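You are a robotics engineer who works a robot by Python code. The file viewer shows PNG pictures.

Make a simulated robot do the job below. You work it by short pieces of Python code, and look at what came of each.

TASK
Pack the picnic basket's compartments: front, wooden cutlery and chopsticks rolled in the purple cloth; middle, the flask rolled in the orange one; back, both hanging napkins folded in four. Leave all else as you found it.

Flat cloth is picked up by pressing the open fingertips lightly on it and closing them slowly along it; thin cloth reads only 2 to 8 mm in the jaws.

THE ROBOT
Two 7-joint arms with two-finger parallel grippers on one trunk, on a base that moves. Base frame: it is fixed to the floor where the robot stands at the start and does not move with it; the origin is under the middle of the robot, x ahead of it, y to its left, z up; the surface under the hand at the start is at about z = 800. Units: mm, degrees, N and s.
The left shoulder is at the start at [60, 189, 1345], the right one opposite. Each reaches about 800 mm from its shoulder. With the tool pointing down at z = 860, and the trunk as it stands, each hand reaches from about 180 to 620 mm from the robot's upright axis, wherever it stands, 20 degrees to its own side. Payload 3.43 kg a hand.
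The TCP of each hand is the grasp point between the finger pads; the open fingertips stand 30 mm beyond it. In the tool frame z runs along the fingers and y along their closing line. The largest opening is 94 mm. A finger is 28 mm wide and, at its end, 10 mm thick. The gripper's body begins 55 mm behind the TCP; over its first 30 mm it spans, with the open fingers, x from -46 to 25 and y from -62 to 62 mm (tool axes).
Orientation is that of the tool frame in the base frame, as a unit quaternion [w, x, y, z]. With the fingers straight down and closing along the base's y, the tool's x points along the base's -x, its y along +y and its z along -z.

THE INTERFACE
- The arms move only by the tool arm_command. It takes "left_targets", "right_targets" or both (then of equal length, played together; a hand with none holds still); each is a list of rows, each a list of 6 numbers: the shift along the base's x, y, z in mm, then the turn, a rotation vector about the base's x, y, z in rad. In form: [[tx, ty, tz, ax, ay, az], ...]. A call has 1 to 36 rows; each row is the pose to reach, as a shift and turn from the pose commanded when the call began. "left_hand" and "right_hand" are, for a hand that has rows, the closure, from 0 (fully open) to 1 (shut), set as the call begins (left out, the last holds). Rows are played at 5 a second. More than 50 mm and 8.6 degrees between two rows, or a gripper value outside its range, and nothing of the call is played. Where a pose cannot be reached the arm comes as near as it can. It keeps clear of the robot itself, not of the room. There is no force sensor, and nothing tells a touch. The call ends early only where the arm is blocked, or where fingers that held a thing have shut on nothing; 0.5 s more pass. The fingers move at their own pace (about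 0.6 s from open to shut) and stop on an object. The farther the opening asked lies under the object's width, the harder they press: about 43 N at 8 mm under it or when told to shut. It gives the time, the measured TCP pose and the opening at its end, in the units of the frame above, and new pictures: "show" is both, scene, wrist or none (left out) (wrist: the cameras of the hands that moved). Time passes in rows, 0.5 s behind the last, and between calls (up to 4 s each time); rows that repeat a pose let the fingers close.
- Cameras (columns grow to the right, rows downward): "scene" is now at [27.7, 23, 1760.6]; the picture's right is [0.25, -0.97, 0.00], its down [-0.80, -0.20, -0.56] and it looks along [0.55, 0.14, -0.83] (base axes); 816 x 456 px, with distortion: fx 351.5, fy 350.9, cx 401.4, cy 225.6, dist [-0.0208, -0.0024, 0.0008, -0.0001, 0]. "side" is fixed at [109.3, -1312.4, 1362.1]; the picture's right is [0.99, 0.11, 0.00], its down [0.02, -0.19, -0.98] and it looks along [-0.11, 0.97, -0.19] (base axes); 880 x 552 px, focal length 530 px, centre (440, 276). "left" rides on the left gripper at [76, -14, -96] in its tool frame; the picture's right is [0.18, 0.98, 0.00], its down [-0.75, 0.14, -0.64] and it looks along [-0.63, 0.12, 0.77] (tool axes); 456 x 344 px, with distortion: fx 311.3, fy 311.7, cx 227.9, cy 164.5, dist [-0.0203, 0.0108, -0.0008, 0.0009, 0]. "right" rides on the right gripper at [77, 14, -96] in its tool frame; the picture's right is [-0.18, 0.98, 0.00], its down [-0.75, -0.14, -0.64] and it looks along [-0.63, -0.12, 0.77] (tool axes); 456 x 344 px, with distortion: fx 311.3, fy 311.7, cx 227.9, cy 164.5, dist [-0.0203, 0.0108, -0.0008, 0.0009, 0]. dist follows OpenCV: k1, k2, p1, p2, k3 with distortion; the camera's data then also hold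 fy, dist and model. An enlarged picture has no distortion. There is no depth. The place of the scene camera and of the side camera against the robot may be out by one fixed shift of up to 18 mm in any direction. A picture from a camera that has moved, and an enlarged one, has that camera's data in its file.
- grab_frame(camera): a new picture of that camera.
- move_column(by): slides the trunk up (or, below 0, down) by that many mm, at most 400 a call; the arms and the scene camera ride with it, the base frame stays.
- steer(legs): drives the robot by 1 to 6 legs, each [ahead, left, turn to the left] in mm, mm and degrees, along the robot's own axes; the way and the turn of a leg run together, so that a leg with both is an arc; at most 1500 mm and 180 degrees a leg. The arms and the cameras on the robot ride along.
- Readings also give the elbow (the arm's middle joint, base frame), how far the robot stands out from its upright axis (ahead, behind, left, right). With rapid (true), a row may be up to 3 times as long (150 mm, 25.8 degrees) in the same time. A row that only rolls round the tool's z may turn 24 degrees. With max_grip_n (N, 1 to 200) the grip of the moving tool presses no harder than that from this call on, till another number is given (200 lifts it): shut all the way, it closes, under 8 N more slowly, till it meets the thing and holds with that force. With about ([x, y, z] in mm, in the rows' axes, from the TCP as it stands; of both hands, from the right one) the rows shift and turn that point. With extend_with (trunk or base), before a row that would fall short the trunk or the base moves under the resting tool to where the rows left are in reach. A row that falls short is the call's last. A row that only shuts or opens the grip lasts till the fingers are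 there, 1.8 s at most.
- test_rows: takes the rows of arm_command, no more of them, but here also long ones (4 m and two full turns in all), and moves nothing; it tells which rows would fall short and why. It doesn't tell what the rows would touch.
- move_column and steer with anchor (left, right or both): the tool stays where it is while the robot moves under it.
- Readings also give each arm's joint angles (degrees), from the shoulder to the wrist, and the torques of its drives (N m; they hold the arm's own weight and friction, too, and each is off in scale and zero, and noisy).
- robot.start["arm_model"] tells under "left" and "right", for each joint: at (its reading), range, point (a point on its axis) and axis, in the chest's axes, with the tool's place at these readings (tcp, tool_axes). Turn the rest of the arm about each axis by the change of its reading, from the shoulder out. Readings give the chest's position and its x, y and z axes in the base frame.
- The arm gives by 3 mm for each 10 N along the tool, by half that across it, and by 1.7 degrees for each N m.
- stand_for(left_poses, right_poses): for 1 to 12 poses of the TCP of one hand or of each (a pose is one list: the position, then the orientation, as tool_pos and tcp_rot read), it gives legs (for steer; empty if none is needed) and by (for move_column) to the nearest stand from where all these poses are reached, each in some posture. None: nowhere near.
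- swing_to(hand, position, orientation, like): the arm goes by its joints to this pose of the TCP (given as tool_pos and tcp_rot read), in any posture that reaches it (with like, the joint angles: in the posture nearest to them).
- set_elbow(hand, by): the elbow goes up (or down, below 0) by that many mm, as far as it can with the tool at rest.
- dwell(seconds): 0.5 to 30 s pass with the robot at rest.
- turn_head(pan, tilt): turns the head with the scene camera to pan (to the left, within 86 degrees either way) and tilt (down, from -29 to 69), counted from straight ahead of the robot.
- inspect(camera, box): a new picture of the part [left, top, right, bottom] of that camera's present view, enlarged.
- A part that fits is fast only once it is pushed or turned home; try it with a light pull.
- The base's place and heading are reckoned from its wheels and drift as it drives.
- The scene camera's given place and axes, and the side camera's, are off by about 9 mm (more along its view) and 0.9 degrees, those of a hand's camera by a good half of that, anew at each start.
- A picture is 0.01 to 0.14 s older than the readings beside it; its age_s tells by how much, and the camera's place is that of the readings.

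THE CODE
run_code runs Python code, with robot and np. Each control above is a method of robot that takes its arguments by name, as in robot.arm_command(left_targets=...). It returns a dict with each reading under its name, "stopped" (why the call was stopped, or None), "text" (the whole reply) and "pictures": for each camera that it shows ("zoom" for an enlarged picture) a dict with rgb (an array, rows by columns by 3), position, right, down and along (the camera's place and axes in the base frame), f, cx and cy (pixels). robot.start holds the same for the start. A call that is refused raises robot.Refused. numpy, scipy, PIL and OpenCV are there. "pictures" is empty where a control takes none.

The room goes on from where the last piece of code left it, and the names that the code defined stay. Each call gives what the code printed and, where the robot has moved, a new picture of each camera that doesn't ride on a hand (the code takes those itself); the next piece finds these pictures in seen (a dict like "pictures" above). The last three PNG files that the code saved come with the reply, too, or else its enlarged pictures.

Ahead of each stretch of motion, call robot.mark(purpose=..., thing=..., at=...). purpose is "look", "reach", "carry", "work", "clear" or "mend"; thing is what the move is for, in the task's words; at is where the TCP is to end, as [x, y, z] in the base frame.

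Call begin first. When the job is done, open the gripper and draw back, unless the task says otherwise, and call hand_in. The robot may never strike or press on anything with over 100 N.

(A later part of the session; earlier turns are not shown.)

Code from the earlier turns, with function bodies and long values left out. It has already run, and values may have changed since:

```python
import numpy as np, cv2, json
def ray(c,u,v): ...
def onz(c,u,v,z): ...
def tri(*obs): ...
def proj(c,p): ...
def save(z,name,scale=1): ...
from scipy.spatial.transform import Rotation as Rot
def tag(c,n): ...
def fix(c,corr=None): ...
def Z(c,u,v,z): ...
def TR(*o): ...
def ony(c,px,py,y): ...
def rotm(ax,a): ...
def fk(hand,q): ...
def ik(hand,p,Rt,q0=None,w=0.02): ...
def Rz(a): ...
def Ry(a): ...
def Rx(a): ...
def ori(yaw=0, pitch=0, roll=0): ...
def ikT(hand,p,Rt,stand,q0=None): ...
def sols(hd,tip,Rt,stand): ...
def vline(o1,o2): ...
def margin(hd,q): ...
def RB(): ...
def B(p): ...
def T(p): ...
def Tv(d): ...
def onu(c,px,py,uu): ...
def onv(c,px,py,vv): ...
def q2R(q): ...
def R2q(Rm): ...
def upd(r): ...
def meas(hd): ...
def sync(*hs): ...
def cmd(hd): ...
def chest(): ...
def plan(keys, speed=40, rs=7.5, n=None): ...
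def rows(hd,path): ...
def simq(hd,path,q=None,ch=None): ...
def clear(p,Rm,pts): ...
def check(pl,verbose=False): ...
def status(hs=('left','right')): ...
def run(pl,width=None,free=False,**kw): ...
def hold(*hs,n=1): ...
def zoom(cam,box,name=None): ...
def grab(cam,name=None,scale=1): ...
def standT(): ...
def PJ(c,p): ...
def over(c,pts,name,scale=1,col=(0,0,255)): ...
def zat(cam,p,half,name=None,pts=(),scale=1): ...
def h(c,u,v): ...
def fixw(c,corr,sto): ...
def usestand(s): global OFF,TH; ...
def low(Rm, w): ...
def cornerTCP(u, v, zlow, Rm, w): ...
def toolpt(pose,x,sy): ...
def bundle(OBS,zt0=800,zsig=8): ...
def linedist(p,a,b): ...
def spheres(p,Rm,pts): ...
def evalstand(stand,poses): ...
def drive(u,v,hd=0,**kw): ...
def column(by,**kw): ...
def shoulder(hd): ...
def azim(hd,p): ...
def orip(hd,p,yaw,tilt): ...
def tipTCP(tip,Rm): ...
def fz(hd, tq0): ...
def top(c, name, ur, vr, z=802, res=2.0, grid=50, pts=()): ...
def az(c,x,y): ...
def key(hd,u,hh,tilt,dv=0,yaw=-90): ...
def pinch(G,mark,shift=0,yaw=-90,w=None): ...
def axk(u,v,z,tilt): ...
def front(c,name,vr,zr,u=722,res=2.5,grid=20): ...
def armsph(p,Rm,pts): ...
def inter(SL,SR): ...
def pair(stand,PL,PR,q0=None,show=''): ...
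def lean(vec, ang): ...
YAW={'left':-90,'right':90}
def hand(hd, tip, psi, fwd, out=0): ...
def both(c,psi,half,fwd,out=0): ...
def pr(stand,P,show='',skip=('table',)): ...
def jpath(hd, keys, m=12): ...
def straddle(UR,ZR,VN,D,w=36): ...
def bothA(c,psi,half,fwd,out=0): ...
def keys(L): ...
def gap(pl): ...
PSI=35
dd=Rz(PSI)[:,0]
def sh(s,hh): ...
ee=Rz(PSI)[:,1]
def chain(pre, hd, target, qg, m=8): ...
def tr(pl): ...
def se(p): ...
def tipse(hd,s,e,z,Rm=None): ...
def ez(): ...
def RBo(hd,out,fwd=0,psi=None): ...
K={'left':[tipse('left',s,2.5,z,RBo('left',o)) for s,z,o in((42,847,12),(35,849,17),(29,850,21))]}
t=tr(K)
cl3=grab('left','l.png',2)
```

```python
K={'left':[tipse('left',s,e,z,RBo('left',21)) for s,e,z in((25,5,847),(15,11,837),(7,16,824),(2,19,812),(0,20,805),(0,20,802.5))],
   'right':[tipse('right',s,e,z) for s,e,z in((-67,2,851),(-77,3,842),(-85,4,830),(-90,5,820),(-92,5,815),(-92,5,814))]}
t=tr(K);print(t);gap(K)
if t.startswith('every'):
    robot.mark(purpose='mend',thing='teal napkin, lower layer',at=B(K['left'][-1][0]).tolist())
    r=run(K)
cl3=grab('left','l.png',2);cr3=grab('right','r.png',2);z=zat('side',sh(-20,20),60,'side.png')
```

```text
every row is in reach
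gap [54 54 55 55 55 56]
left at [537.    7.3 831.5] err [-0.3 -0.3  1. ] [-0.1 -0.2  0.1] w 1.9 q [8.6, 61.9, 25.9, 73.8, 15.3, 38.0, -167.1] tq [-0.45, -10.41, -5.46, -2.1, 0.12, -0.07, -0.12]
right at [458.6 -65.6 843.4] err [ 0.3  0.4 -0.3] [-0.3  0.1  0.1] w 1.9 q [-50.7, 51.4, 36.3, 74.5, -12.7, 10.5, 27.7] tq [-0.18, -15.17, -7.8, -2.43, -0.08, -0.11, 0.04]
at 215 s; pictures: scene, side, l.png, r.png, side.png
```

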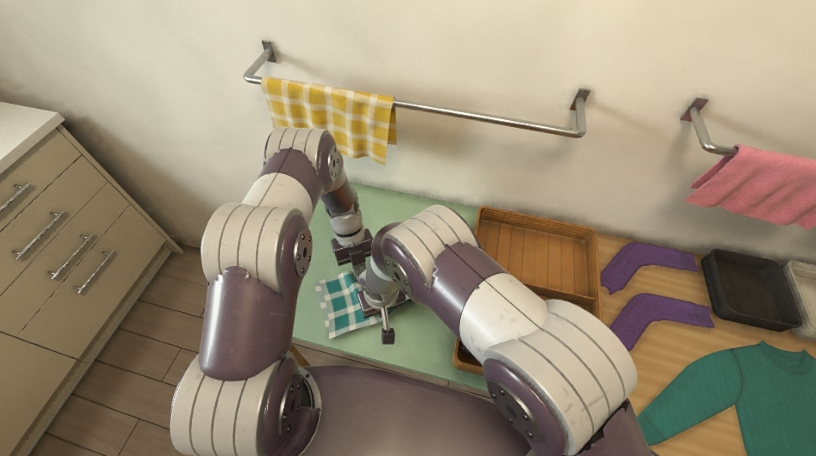

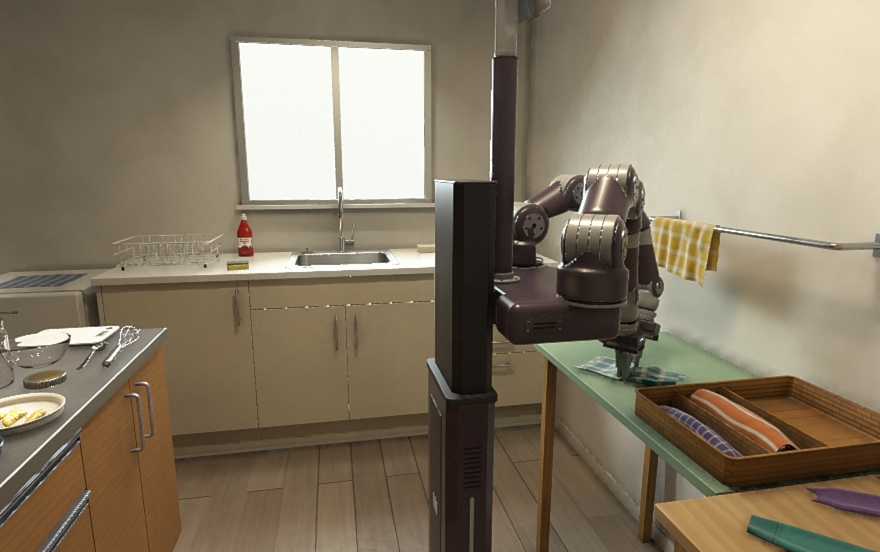

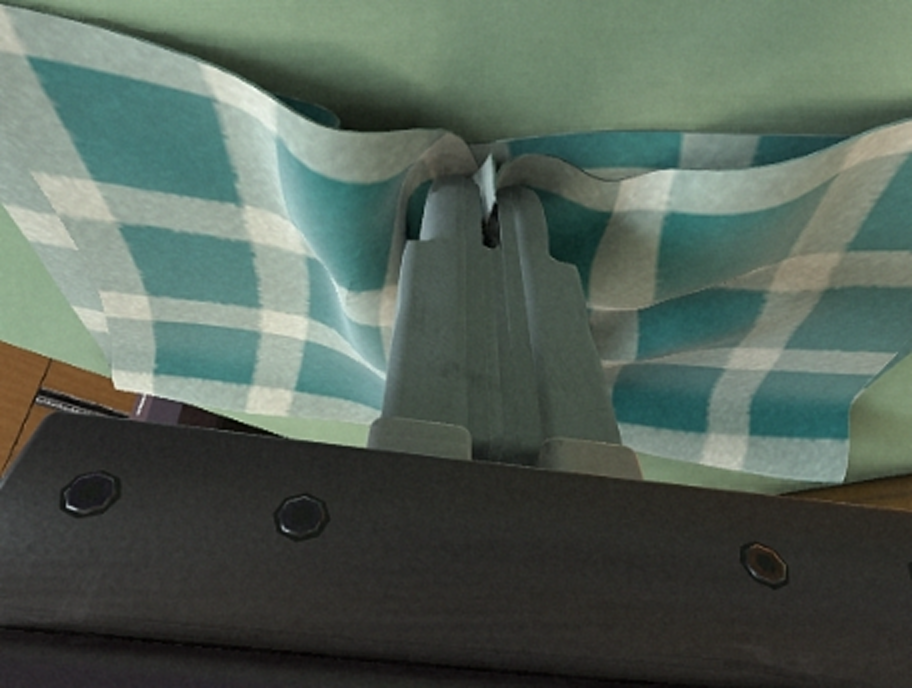

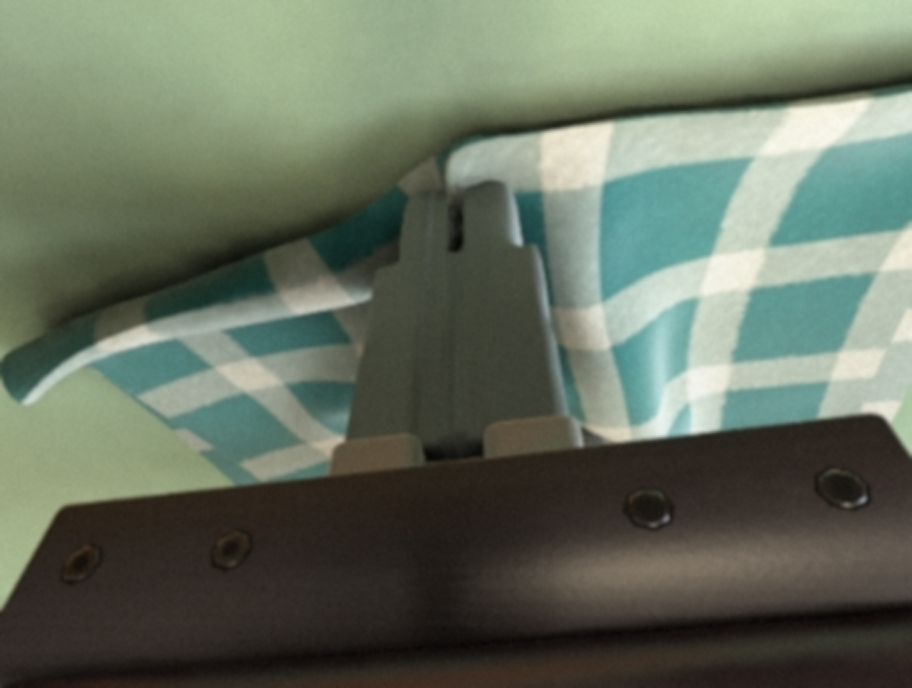

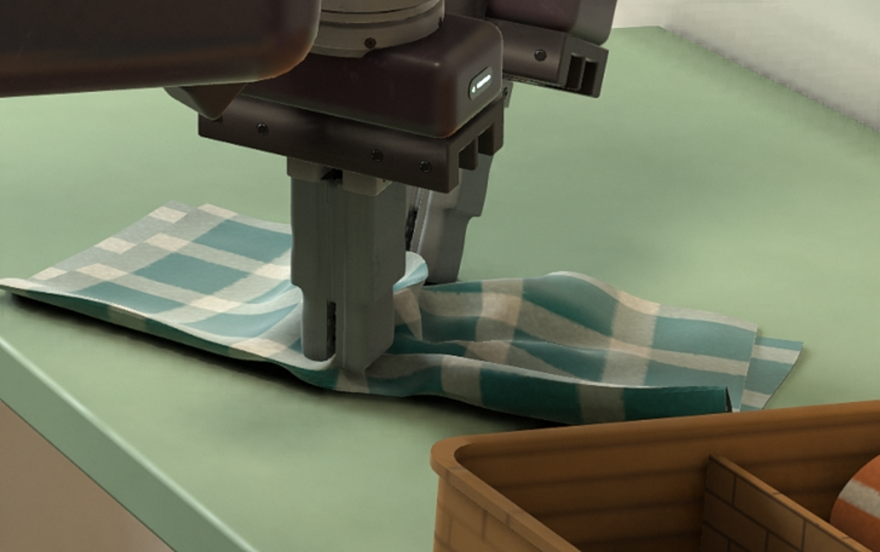

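```python
c=grab('scene');zc=zat('scene',sh(-50,5)+60*ee,55,'s.png')
print('R cam: crease R end',se(Z(*h(cr3,3,365),818)),'stripe end',se(Z(*h(cr3,25,398),822)),'left half crease',se(Z(*h(cr3,830,97),812)))
print('L cam: crease L end',se(Z(*h(cl3,115,388),803)),'R end',se(Z(*h(cl3,845,482),815)))
zs=zat('side',sh(-40,10),70,'side.png')
top(c,'t.png',(340,700),(-220,200),z=806,res=2.1)
```

```text
R cam: crease R end [ -74.4 -133.7  818. ] stripe end [ -63.6 -132.9  822. ] left half crease [-111.4   83.7  812. ]
L cam: crease L end [-126.3  137.4  803. ] R end [-107.8 -152.5  815. ]
at 215 s; pictures: s.png, side.png, t.png
```

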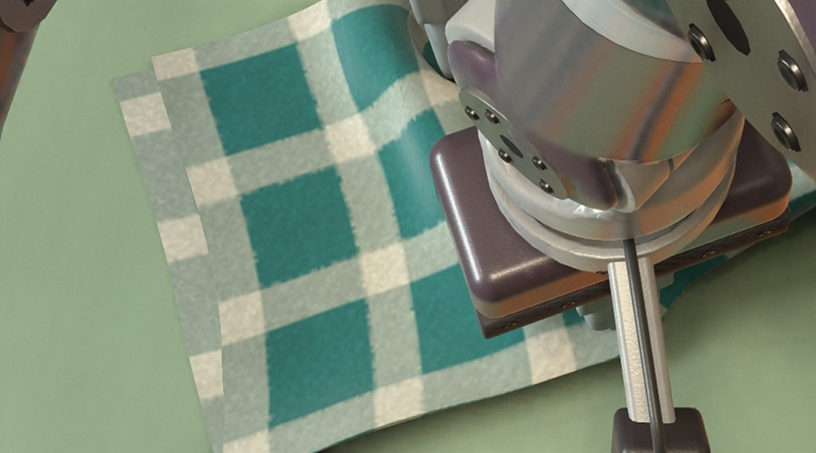

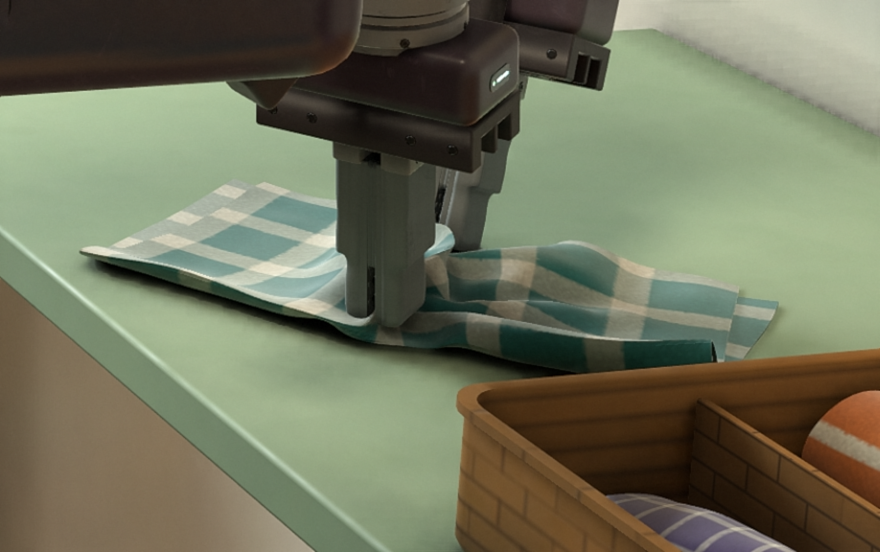

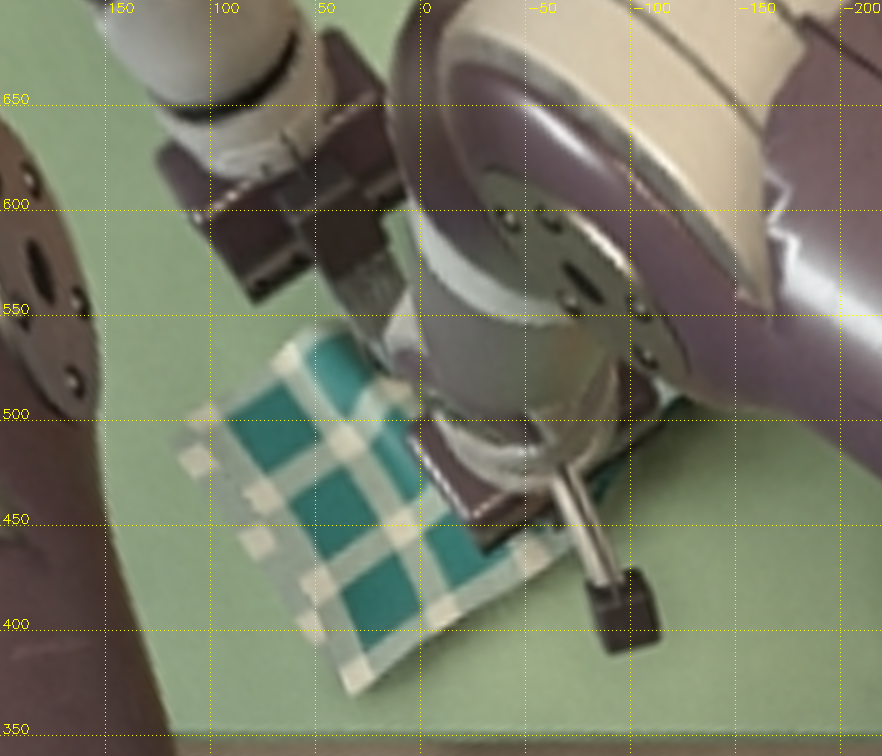

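```python
RA={hd:hand(hd,[0,0,0],PSI,0)[1] for hd in YAW}
up={'left':[tipse('left',0,20,z,RBo('left',21)) for z in(804,812,830,848)],'right':[tipse('right',-92,5,z) for z in(814,820,838,856)]}
PT={'left':tipse('left',-106,118,850,RA['left']),'right':tipse('right',-76,-115,858,RA['right'])}
cl_=chain(up['left'],'left',PT['left'],[5,35,50,110,0,-30,-60],m=13);cr_=chain(up['right'],'right',PT['right'],[-30,50,28,88,0,10,-95],m=13)
cl_=cl_[:4]+[(np.array([p[0],p[1],max(p[2],876)]),Rm) for p,Rm in cl_[4:]]
pl={'left':cl_,'right':cr_};check(pl,True);gap(pl)
print(max(np.degrees(Rot.from_matrix(a[1]@b[1].T).magnitude()) for hd in pl for a,b in zip(pl[hd],[cmd(hd)]+pl[hd])))
```

```text
left 17 rows; err 0.0 end q [  9.4  32.6  46.2 117.3   0.1 -16.1 -64.3] max dq [ 0.1  3.2  4.6  4.5  3.7  5.2 10.5] {}
    [537.3   7.5 832. ] [   8.7   62.4   25.6   73.3   14.8   38.6 -166.7] 0.0
    [537.3   7.5 840. ] [   8.7   60.9   25.7   74.4   14.7   38.9 -166.5] 0.0
    [537.3   7.5 858. ] [   8.7   57.7   25.7   76.7   14.5   39.6 -166.2] 0.0
    [537.3   7.5 876. ] [   8.7   54.7   25.6   78.9   14.2   40.6 -165.9] 0.0
    [526.2  11.5 876. ] [   8.7   52.3   27.1   82.4   13.1   36.4 -158. ] 0.0
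    [514.9  15.1 876. ] [   8.8   50.1   28.6   85.8   11.9   32.3 -150.1] 0.0
    [503.3  18.3 876. ] [   8.8   48.    30.    89.2   10.8   28.1 -142.2] 0.0
    [491.7  21.1 876. ] [   8.9   46.    31.4   92.4    9.6   23.9 -134.3] 0.0
    [479.9  23.4 876. ] [   8.9   44.2   32.7   95.7    8.5   19.6 -126.4] 0.0
    [468.1  25.1 876. ] [   9.    42.5   34.    98.9    7.4   15.2 -118.6] 0.0
    [456.2  26.3 876. ] [   9.    41.1   35.1  102.1    6.3   10.8 -110.8] 0.0
    [444.3  26.9 876. ] [   9.1   40.    36.   105.5    5.3    6.2 -103. ] 0.0
    [432.5  26.9 876. ] [  9.1  40.2  34.9 110.    7.2   1.  -98.2] 0.0
    [420.6  26.3 876. ] [  9.2  37.2  39.5 110.7   3.4  -2.8 -87.8] 0.0
    [408.9  25.1 876. ] [  9.3  35.7  42.  112.7   2.3  -7.3 -79.9] 0.0
    [397.1  23.3 876. ] [  9.3  34.4  44.2 114.7   1.2 -11.8 -72. ] 0.0
    [385.5  20.9 880. ] [  9.4  32.6  46.2 117.3   0.1 -16.1 -64.3] 0.0
right 17 rows; err 0.0 end q [-33.3  51.5  26.1  77.1   0.   25.2 -91.9] max dq [1.3 3.1 1.2 2.4 1.  1.2 9. ] {}
    [458.4 -66.1 843.7] [-50.6  51.5  36.3  74.6 -12.2  10.   27.2] 0.0
    [458.4 -66.1 849.7] [-50.6  50.5  36.2  75.4 -11.9  10.3  26.9] 0.0
    [458.4 -66.1 867.7] [-50.6  47.4  35.8  77.8 -10.8  11.3  25.8] 0.0
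    [458.4 -66.1 885.7] [-50.6  44.5  35.4  80.   -9.8  12.5  24.8] 0.0
    [466.2 -72.  885.8] [-49.2  45.3  34.2  80.2  -9.1  13.4  15.9] 0.0
    [473.8 -78.1 885.9] [-47.9  46.   33.1  80.2  -8.4  14.3   6.9] 0.0
    [481.3 -84.3 886. ] [-46.6  46.7  32.1  80.2  -7.6  15.2  -2.1] 0.0
    [488.5 -90.7 886.2] [-45.3  47.3  31.2  80.1  -6.8  16.1 -11.1] 0.0
    [495.4 -97.2 886.3] [-43.9  47.9  30.4  80.   -6.   17.1 -20.1] 0.0
    [ 502.2 -103.8  886.5] [-42.6  48.4  29.6  79.7  -5.3  18.1 -29.1] 0.0
    [ 508.8 -110.6  886.6] [-41.3  48.9  29.   79.5  -4.5  19.1 -38.1] 0.0
    [ 515.1 -117.4  886.8] [-40.   49.4  28.4  79.1  -3.7  20.1 -47.1] 0.0
    [ 521.3 -124.3  887. ] [-38.6  49.9  27.8  78.8  -3.   21.1 -56.1] 0.0
    [ 527.2 -131.3  887.2] [-37.3  50.3  27.3  78.4  -2.2  22.1 -65. ] 0.0
    [ 532.9 -138.4  887.5] [-36.   50.7  26.9  78.   -1.5  23.2 -74. ] 0.0
    [ 538.4 -145.6  887.7] [-34.6  51.1  26.5  77.5  -0.7  24.2 -83. ] 0.0
    [ 543.7 -152.8  888. ] [-33.3  51.5  26.1  77.1   0.   25.2 -91.9] 0.0
every row is in reach
gap [ 55  55  55  55  45  38  35  35  40  48  58  69  82  96 111 126 142]
7.692376803970759
at 215 s; pictures: scene, side
```

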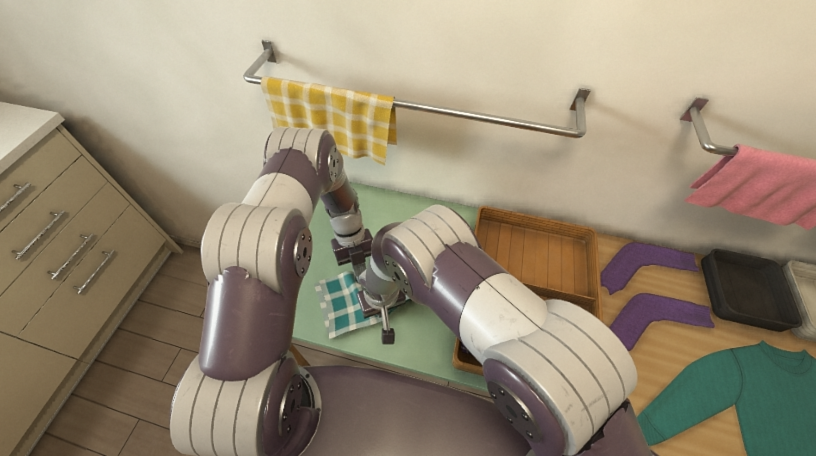

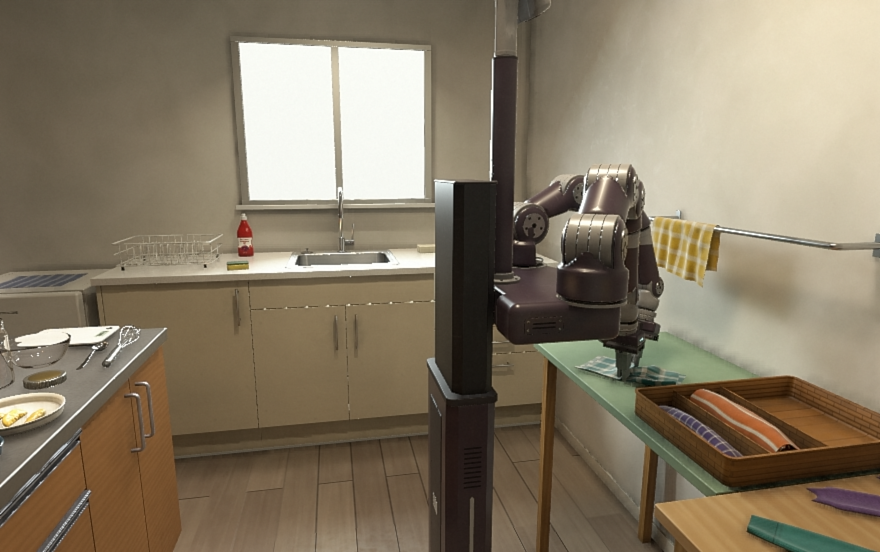

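```python
pl['left']=[cmd('left')]+pl['left'];pl['right']=[tipse('right',-92,5,809)]+pl['right']
t=tr(pl);print(t)
if t.startswith('every'):
    robot.mark(purpose='mend',thing='teal napkin, ends of the crease',at=B(pl['right'][-1][0]).tolist())
    r=run(pl,width={'left':30,'right':30})
cl3=grab('left','l.png',2);cr3=grab('right','r.png',2);c=grab('scene');top(c,'t.png',(340,700),(-220,200),z=806,res=2.1)
```

```text
every row is in reach
left at [385.8  21.  879.7] err [ 0.3  0.2 -0.3] [-0.3 -0.2 -0.2] w 30.0 q [9.6, 1.0, 86.5, 90.9, 11.2, 1.4, -75.9] tq [-0.17, -5.17, -5.5, -1.13, -0.03, 0.08, -0.03]
right at [ 543.5 -151.6  887.8] err [-0.2  1.2 -0.2] [ 0.1 -0.1  0.1] w 30.0 q [-33.4, 51.7, 25.3, 78.0, 0.1, 24.9, -92.0] tq [-0.01, -14.87, -9.26, -3.42, -0.07, 0.12, 0.08]
at 219 s; pictures: scene, side, l.png, r.png, t.png
```

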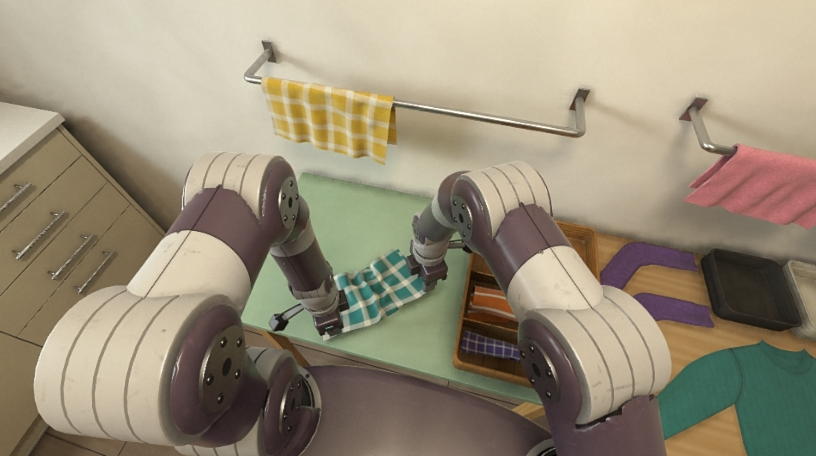

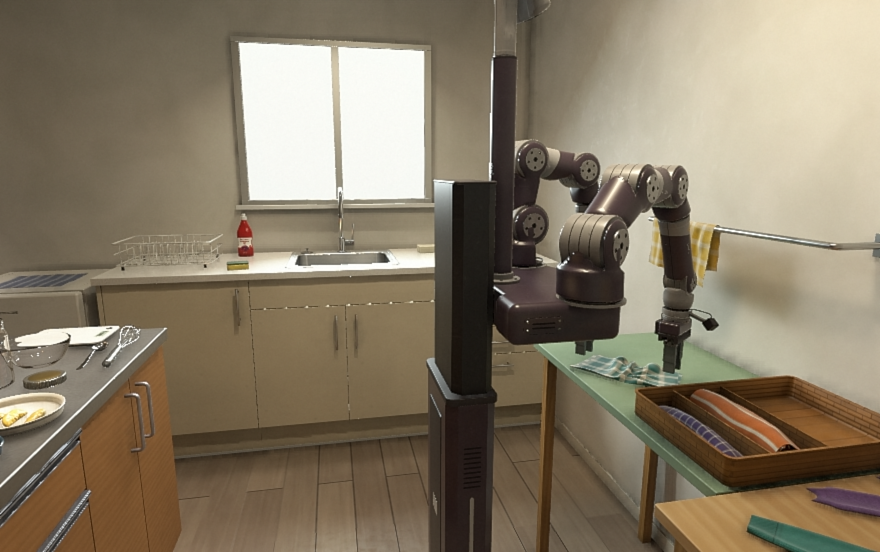

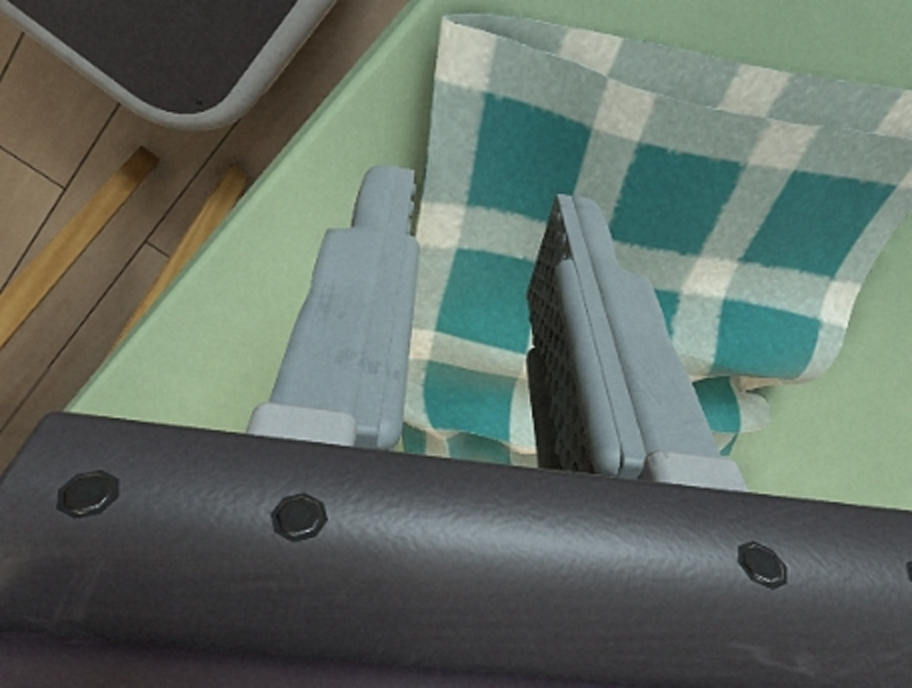

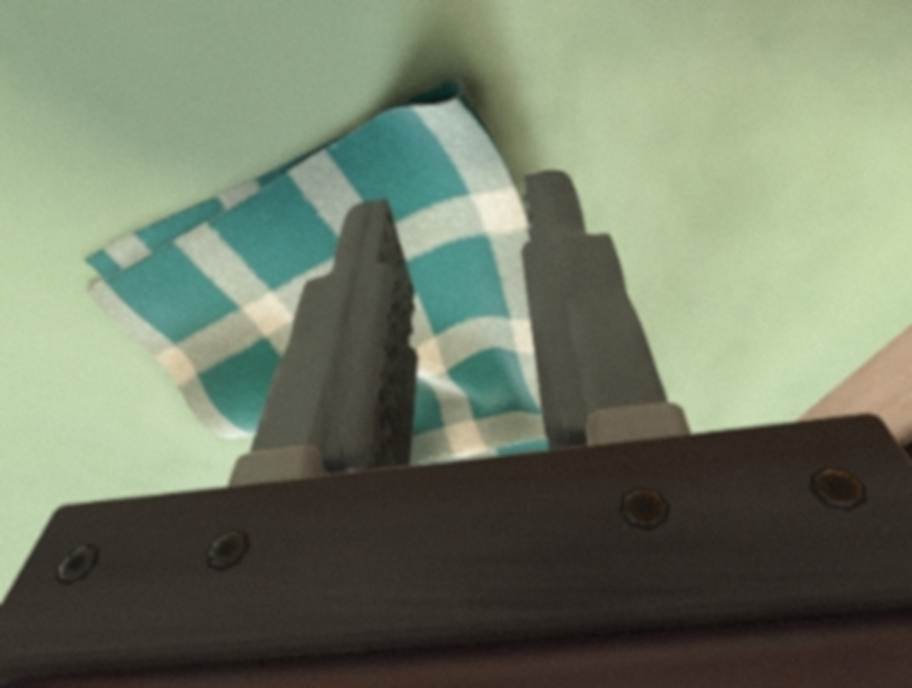

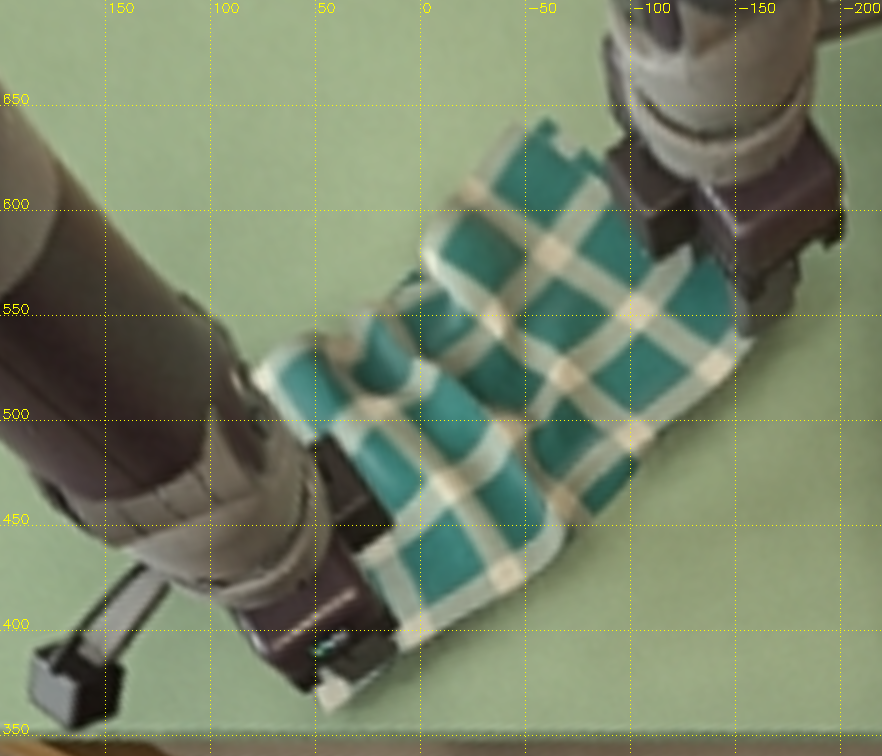

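```python
for nm,x,y,zz in(('crease end',443,16,805),('h4 inner at edge',497,37,806),('crease s1',436,82,805),('h4 inner s1',485,92,806),('crease s2',420,205,805),('h4 inner s2',470,208,806),('h5 outer',610,78,801),('lower h3 edge',565,28,799)):
    print('L',nm,se(Z(*h(cl3,x,y),zz)))
for zz in(815,825):
  for nm,x,y in(('h4 inner at edge',412,105),('h4 outer at edge',457,97),('h4 inner s6',468,195),('h4 outer s6',515,188),('crease end low',455,83),('h5 outer',326,149),('h5 inner',289,173)):
    print('R',zz,nm,se(Z(*h(cr3,x,y),zz)))
z=zoom('right',[150,20,290,125],'r.png');z=zat('side',sh(-70,10)-120*ee,25,'side.png')
```

```text
L crease end [-120.3  152.2  805. ]
L h4 inner at edge [-106.2  149.9  806. ]
L crease s1 [-119.6  136.   805. ]
L h4 inner s1 [-106.4  135.9  806. ]
L crease s2 [-118.9   99.   805. ]
L h4 inner s2 [-103.9  101.1  806. ]
L h5 outer [-73.3 143.7 801. ]
L lower h3 edge [-88.4 153.4 799. ]
R 815 h4 inner at edge [ -64.1 -133.5  815. ]
R 815 h4 outer at edge [ -76.8 -133.4  815. ]
R 815 h4 inner s6 [ -74.6 -103.6  815. ]
R 815 h4 outer s6 [ -89.  -103.4  815. ]
R 815 crease end low [ -76.9 -137.2  815. ]
R 815 h5 outer [ -36.4 -125.6  815. ]
R 815 h5 inner [ -23.  -120.3  815. ]
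R 825 h4 inner at edge [ -65.6 -136.9  825. ]
R 825 h4 outer at edge [ -77.6 -136.8  825. ]
R 825 h4 inner s6 [ -75.5 -108.7  825. ]
R 825 h4 outer s6 [ -89.1 -108.5  825. ]
R 825 crease end low [ -77.7 -140.4  825. ]
R 825 h5 outer [ -39.6 -129.4  825. ]
R 825 h5 inner [ -27.  -124.5  825. ]
at 219 s; pictures: r.png, side.png
```

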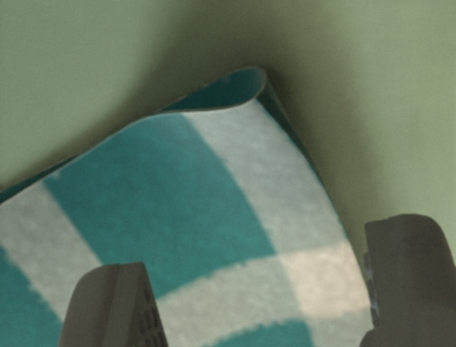

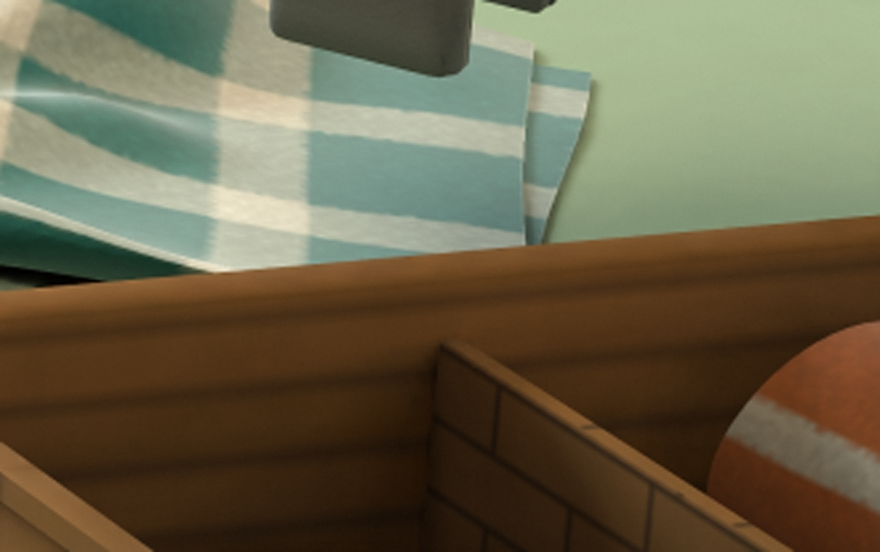

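```python
RA['right']=hand('right',[0,0,0],PSI+20,0)[1]
Rr=lambda a: hand('right',[0,0,0],PSI+a,0)[1]
K={'left':[tipse('left',-104.5+1*f,118+19*min(1,f*1.4),z,RA['left']) for f,z in((.2,843),(.5,828),(.8,813),(1,804),(1,799.5),(1,797))],
   'right':[tipse('right',-76+6*f,-115-5.3*f,z,Rr(20*f)) for f,z in((.3,851),(.65,837),(1,822),(1,811),(1,805.5),(1,803))]}
t=tr(K);print(t)
if t.startswith('every'):
    robot.mark(purpose='mend',thing='teal napkin, ends of the crease',at=B(K['right'][-1][0]).tolist())
    r=run(K,width={'left':24,'right':24});print(ez())
cl3=grab('left','l.png',2);cr3=grab('right','r.png',2)
```

```text
every row is in reach
left at [376.6  37.4 829.3] err [-0.1 -0.5  2.3] [ 0.1 -0.1 -0.4] w 23.9 q [14.4, 10.8, 92.3, 79.0, 2.9, -2.3, -72.4] tq [0.03, -4.17, -3.5, -0.55, 0.12, -0.1, -0.12]
right at [ 551.5 -153.7  835. ] err [-0.2 -0.   2. ] [ 0.3 -0.   0.3] w 23.9 q [-32.6, 63.6, 19.0, 75.0, 0.8, 22.3, -113.6] tq [0.53, -14.81, -7.12, -2.19, 0.01, -0.08, 0.01]
{'left': 2.3, 'right': 2.0}
at 221 s; pictures: scene, side, l.png, r.png
```

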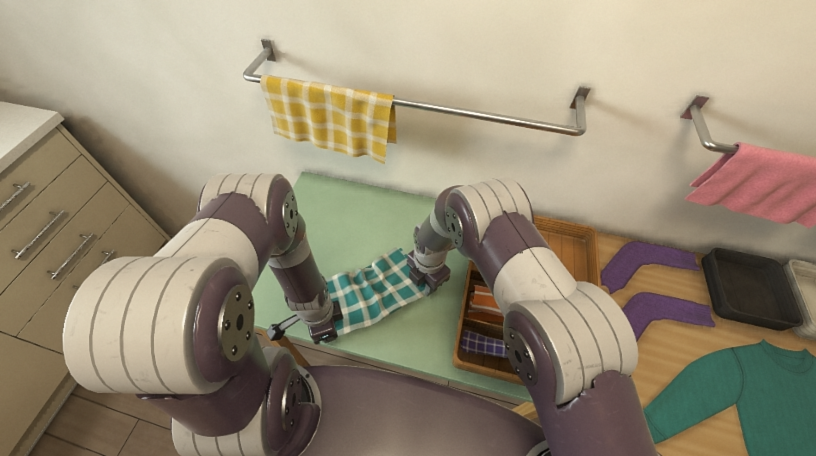

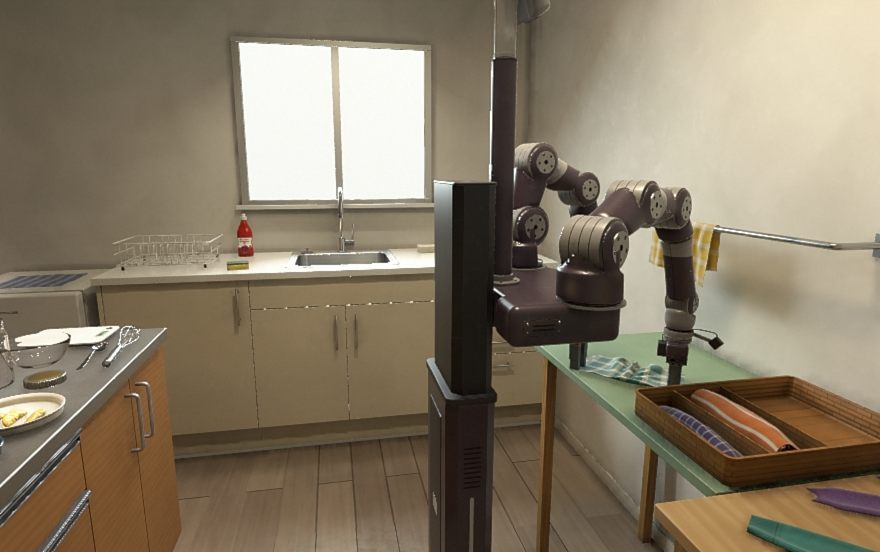

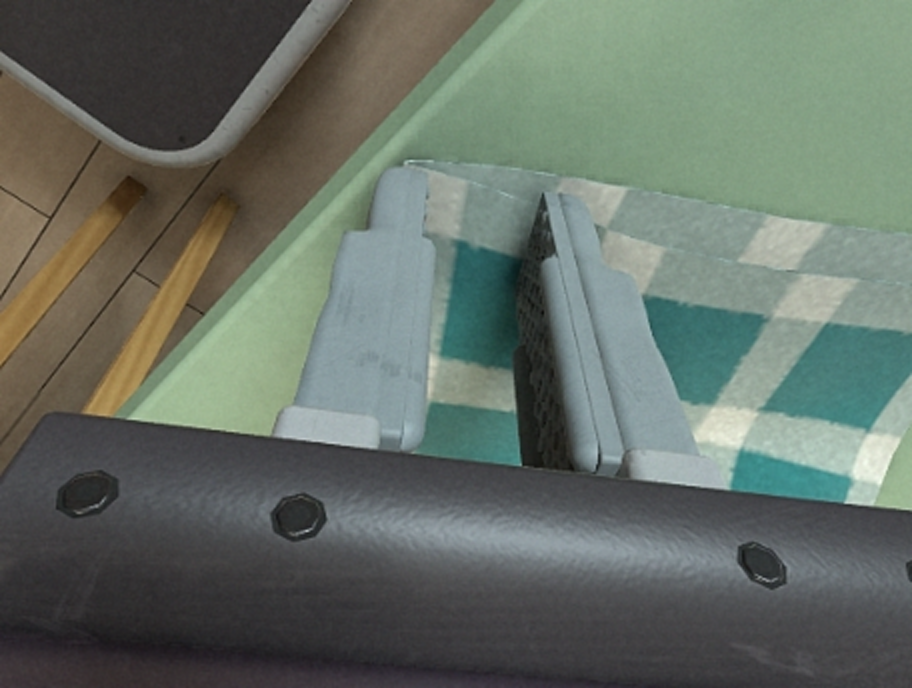

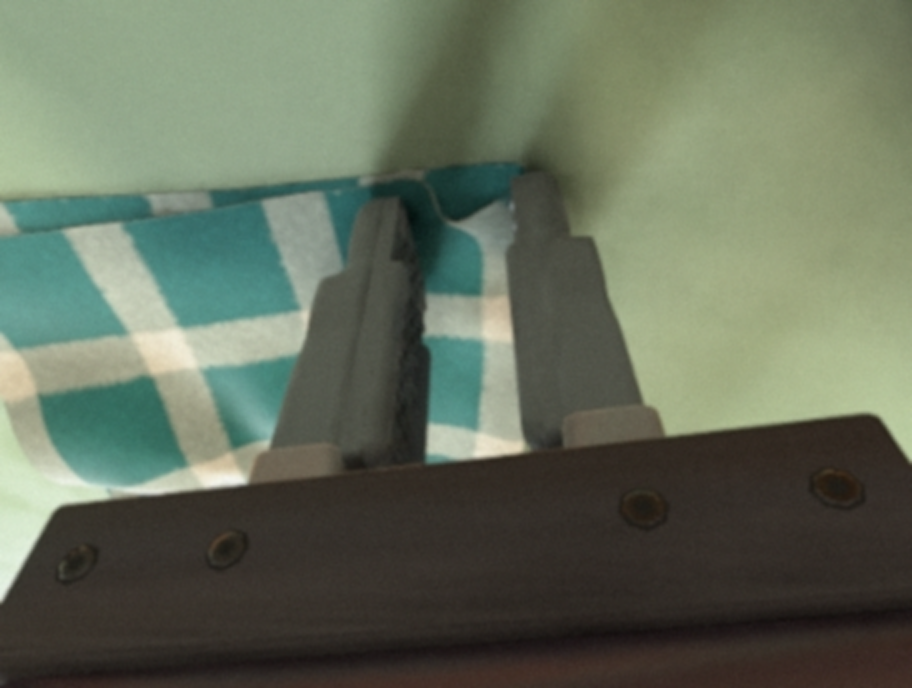

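```python
robot.mark(purpose='mend',thing='teal napkin, ends of the crease',at=B(cmd('right')[0]).tolist())
r=run(hold('left','right',n=6),width={'left':0,'right':0},max_grip_n=7.5)
cl3=grab('left','l.png',2);cr3=grab('right','r.png',2)
def tipof(hd): p,Rm=cmd(hd);return p+30*Rm[:,2]
print(se(tipof('left')),se(tipof('right')))
C=np.array([560,0,800.]);print(se(tipof('left')),se(tipof('right')))
L=[{'left':tipse('left',-122,135,815,hand('left',[0,0,0],PSI,2)[1]),'right':tipse('right',-92,-123,822,hand('right',[0,0,0],PSI+15,2)[1])},
   {'left':tipse('left',-80,133,880,hand('left',[0,0,0],PSI,12)[1]),'right':tipse('right',-70,-126,888,hand('right',[0,0,0],PSI+6,12)[1])},
   bothA(sh(0,160),PSI,131,25),bothA(sh(90,180),PSI,133,33)]
pl=plan(keys(L),speed=24,rs=6);check(pl,True);gap(pl)
```

```text
left at [376.   37.2 829.6] err [-0.6 -0.6  2.6] [ 0.1 -0.2 -0.4] w 0.0 q [14.4, 10.3, 92.8, 79.2, 2.1, -2.6, -71.6] tq [0.01, -5.41, -4.28, -0.74, -0.01, -0.12, -0.02]
right at [ 551.7 -154.   835.3] err [ 0.1 -0.3  2.3] [ 0.5 -0.4  0.1] w 0.0 q [-32.5, 63.3, 19.2, 75.3, 0.7, 21.7, -113.5] tq [0.03, -13.21, -7.04, -1.81, 0.0, 0.2, 0.02]
[-103.5  137.   797. ] [ -70.  -120.3  803. ]
[-128.5  136.2  797. ] [ -95.  -121.1  803. ]
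left 13 rows; err 0.0 end q [  19.8    6.3   56.3  100.3   29.7  -17.  -105.6] max dq [1.3 2.7 4.9 7.6 5.9 3.2 5.3] {}
    [379.6  39.  838.1] [ 14.3  10.8  89.2  82.8   6.6  -3.9 -75.7] 0.0
    [387.1  42.9 859. ] [ 13.8   8.4  84.3  90.4  12.4  -7.1 -81. ] 0.0
    [397.1  49.1 880.6] [ 13.7   5.7  80.1  96.5  16.7  -9.6 -85.1] 0.0
    [408.5  56.6 901.6] [ 13.8   3.3  76.1 101.4  20.1 -11.4 -88.6] 0.0
    [420.5  64.1 921.5] [ 13.9   1.4  72.3 105.2  23.1 -12.9 -91.8] 0.0
    [433.7  72.  942.4] [ 14.1  -0.1  68.1 108.6  26.1 -13.9 -95.1] 0.0
    [448.   80.8 961.9] [ 14.4  -1.   64.2 111.   28.7 -14.8 -98.2] 0.0
    [463.3  90.5 977.1] [  14.9   -1.3   61.5  111.7   30.3  -15.8 -100.6] 0.0
    [479.7 101.5 986. ] [  15.7   -0.7   60.1  110.4   30.7  -16.6 -102. ] 0.0
    [497.7 114.2 992.9] [  16.9    0.9   58.5  108.2   30.9  -16.8 -103.6] 0.0
    [517.1 128.7 998.1] [  18.2    2.9   57.3  105.2   30.7  -16.8 -104.8] 0.0
    [ 533.6  141.2 1000.4] [  19.3    5.    56.5  102.1   30.1  -16.9 -105.4] 0.0
    [ 542.1  147.7 1000.7] [  19.8    6.3   56.3  100.3   29.7  -17.  -105.6] 0.0
right 13 rows; err 0.0 end q [ -31.4   53.6   12.    69.8   10.1   11.9 -103.1] max dq [0.5 4.6 1.9 4.4 2.8 3.  2.6] {'yellow': 25, 'basket': 59}
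    [ 553.3 -154.2  844.8] [ -32.3   61.8   19.2   76.3    1.1   21.5 -110.9] 0.0
    [ 557.1 -153.9  866.4] [ -31.8   57.2   20.2   80.1    3.4   18.6 -109.7] 0.0
    [ 561.7 -151.8  888.4] [ -31.4   52.7   21.1   83.4    6.    15.6 -109.6] 0.0
    [ 567.5 -148.8  909.5] [ -31.2   48.8   21.7   86.1    8.8   13.1 -109.6] 0.0
    [ 575.5 -144.8  929.7] [ -31.    45.6   22.1   87.7   11.2   11.2 -110. ] 0.0
    [ 587.3 -138.3  950.7] [ -31.    43.2   21.6   88.3   12.3   10.3 -109.7] 0.0
    [ 601.9 -129.8  970.3] [ -31.    42.    20.5   87.9   12.4    9.8 -108.3] 0.0
    [ 618.  -120.2  985.5] [ -31.1   41.9   19.3   86.7   12.     9.1 -106.4] 0.0
    [ 634.5 -110.1  994.5] [ -31.1   43.    18.2   84.4   12.     8.7 -105.6] 0.0
    [ 652.8  -98.3 1001.4] [ -31.2   45.2   16.7   80.9   11.9    9.3 -105.4] 0.0
    [ 672.9  -84.7 1006.6] [ -31.3   48.3   14.7   76.5   11.3   10.3 -104.5] 0.0
    [ 690.2  -72.9 1008.9] [ -31.4   51.6   12.9   72.3   10.5   11.3 -103.6] 0.0
    [ 699.1  -66.7 1009.2] [ -31.4   53.6   12.    69.8   10.1   11.9 -103.1] 0.0
every row is in reach
gap [167 168 168 168 168 168 168 168 168 169 170 171 172]
at 226 s; pictures: scene, side, l.png, r.png
```

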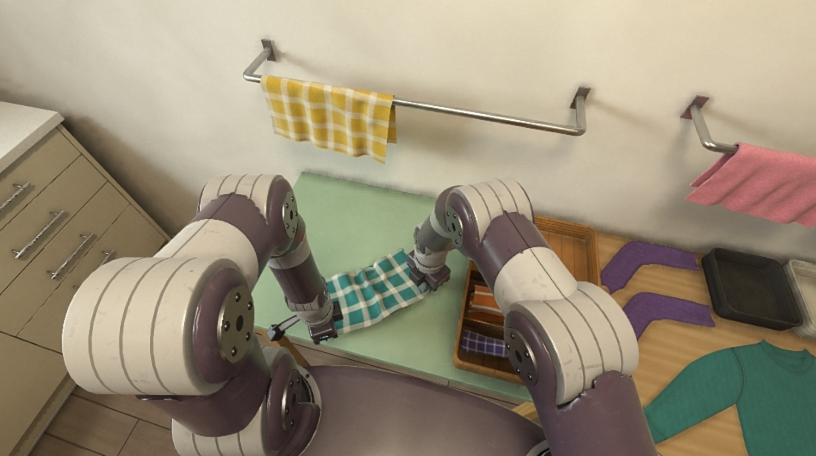

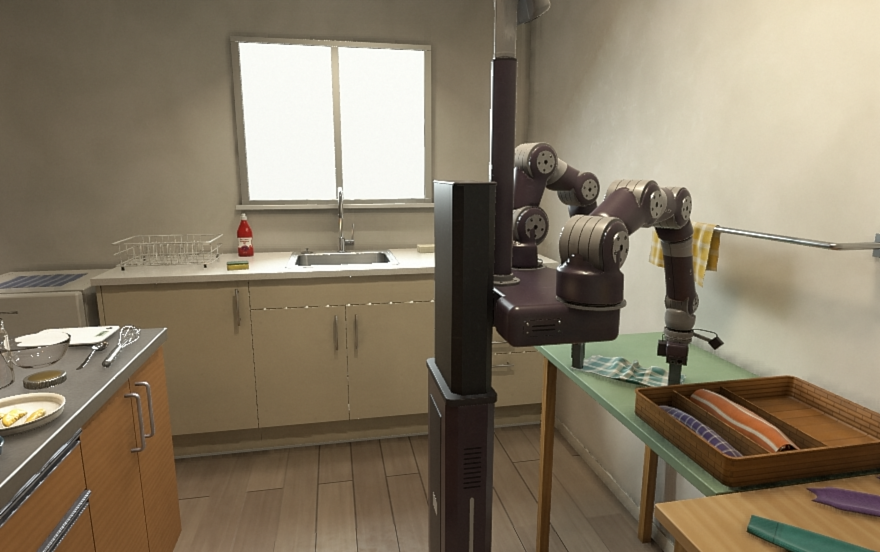

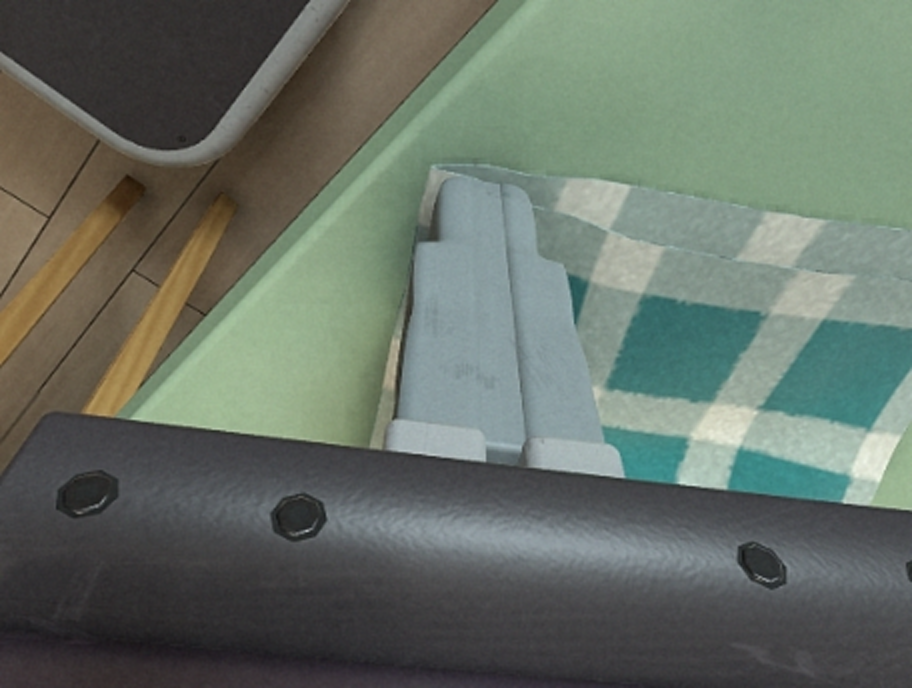

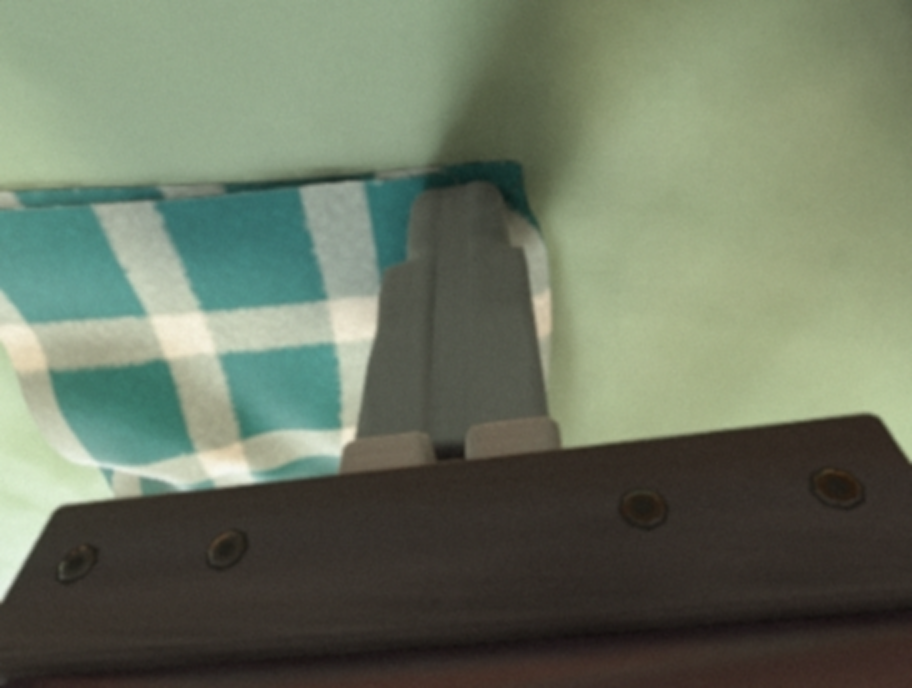

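```python
robot.mark(purpose='mend',thing='teal napkin, ends of the crease',at=B(cmd('right')[0]).tolist())
P0={hd:cmd(hd) for hd in YAW};DV={'left':dd,'right':Rz(PSI+20)[:,0]}
r=run({hd:[(P0[hd][0]+[0,0,16],P0[hd][1])] for hd in YAW})
r=run({hd:[(P0[hd][0]+2.3*DV[hd]+[0,0,dz],P0[hd][1]) for dz in(16,7,2,.5)] for hd in YAW},width={'left':43,'right':45},max_grip_n=25);print(ez())
cl3=grab('left','l.png',2);cr3=grab('right','r.png',2)
```

```text
left at [376.3  37.1 842.7] err [-0.3 -0.7 -0.3] [ 0.  -0.3 -0.4] w 0.0 q [14.3, 10.5, 89.3, 83.4, 1.0, -3.5, -70.5] tq [0.07, -5.6, -4.75, -0.64, -0.01, 0.07, -0.02]
right at [ 550.8 -153.5  849.5] err [-0.8  0.2  0.5] [ 0.4 -0.2  0.1] w 0.0 q [-32.6, 58.2, 26.8, 71.0, 0.6, 23.5, -113.2] tq [0.1, -15.76, -8.99, -2.93, 0.11, 0.0, -0.01]
left at [378.4  38.5 829.2] err [-0.1 -0.6  1.7] [ 0.1 -0.4 -0.4] w 43.3 q [14.5, 19.5, 82.6, 85.1, 0.7, -7.6, -70.4] tq [-0.7, -5.4, -4.17, -0.24, 0.05, 0.03, -0.07]
right at [ 552.7 -151.6  835.3] err [-0.3  0.2  1.8] [ 0.4 -0.2  0.1] w 44.8 q [-32.7, 61.4, 25.7, 69.1, 0.6, 23.4, -113.2] tq [0.48, -14.52, -7.77, -3.0, 0.07, -0.04, -0.01]
{'left': 1.7, 'right': 1.8}
at 228 s; pictures: scene, side, l.png, r.png
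```

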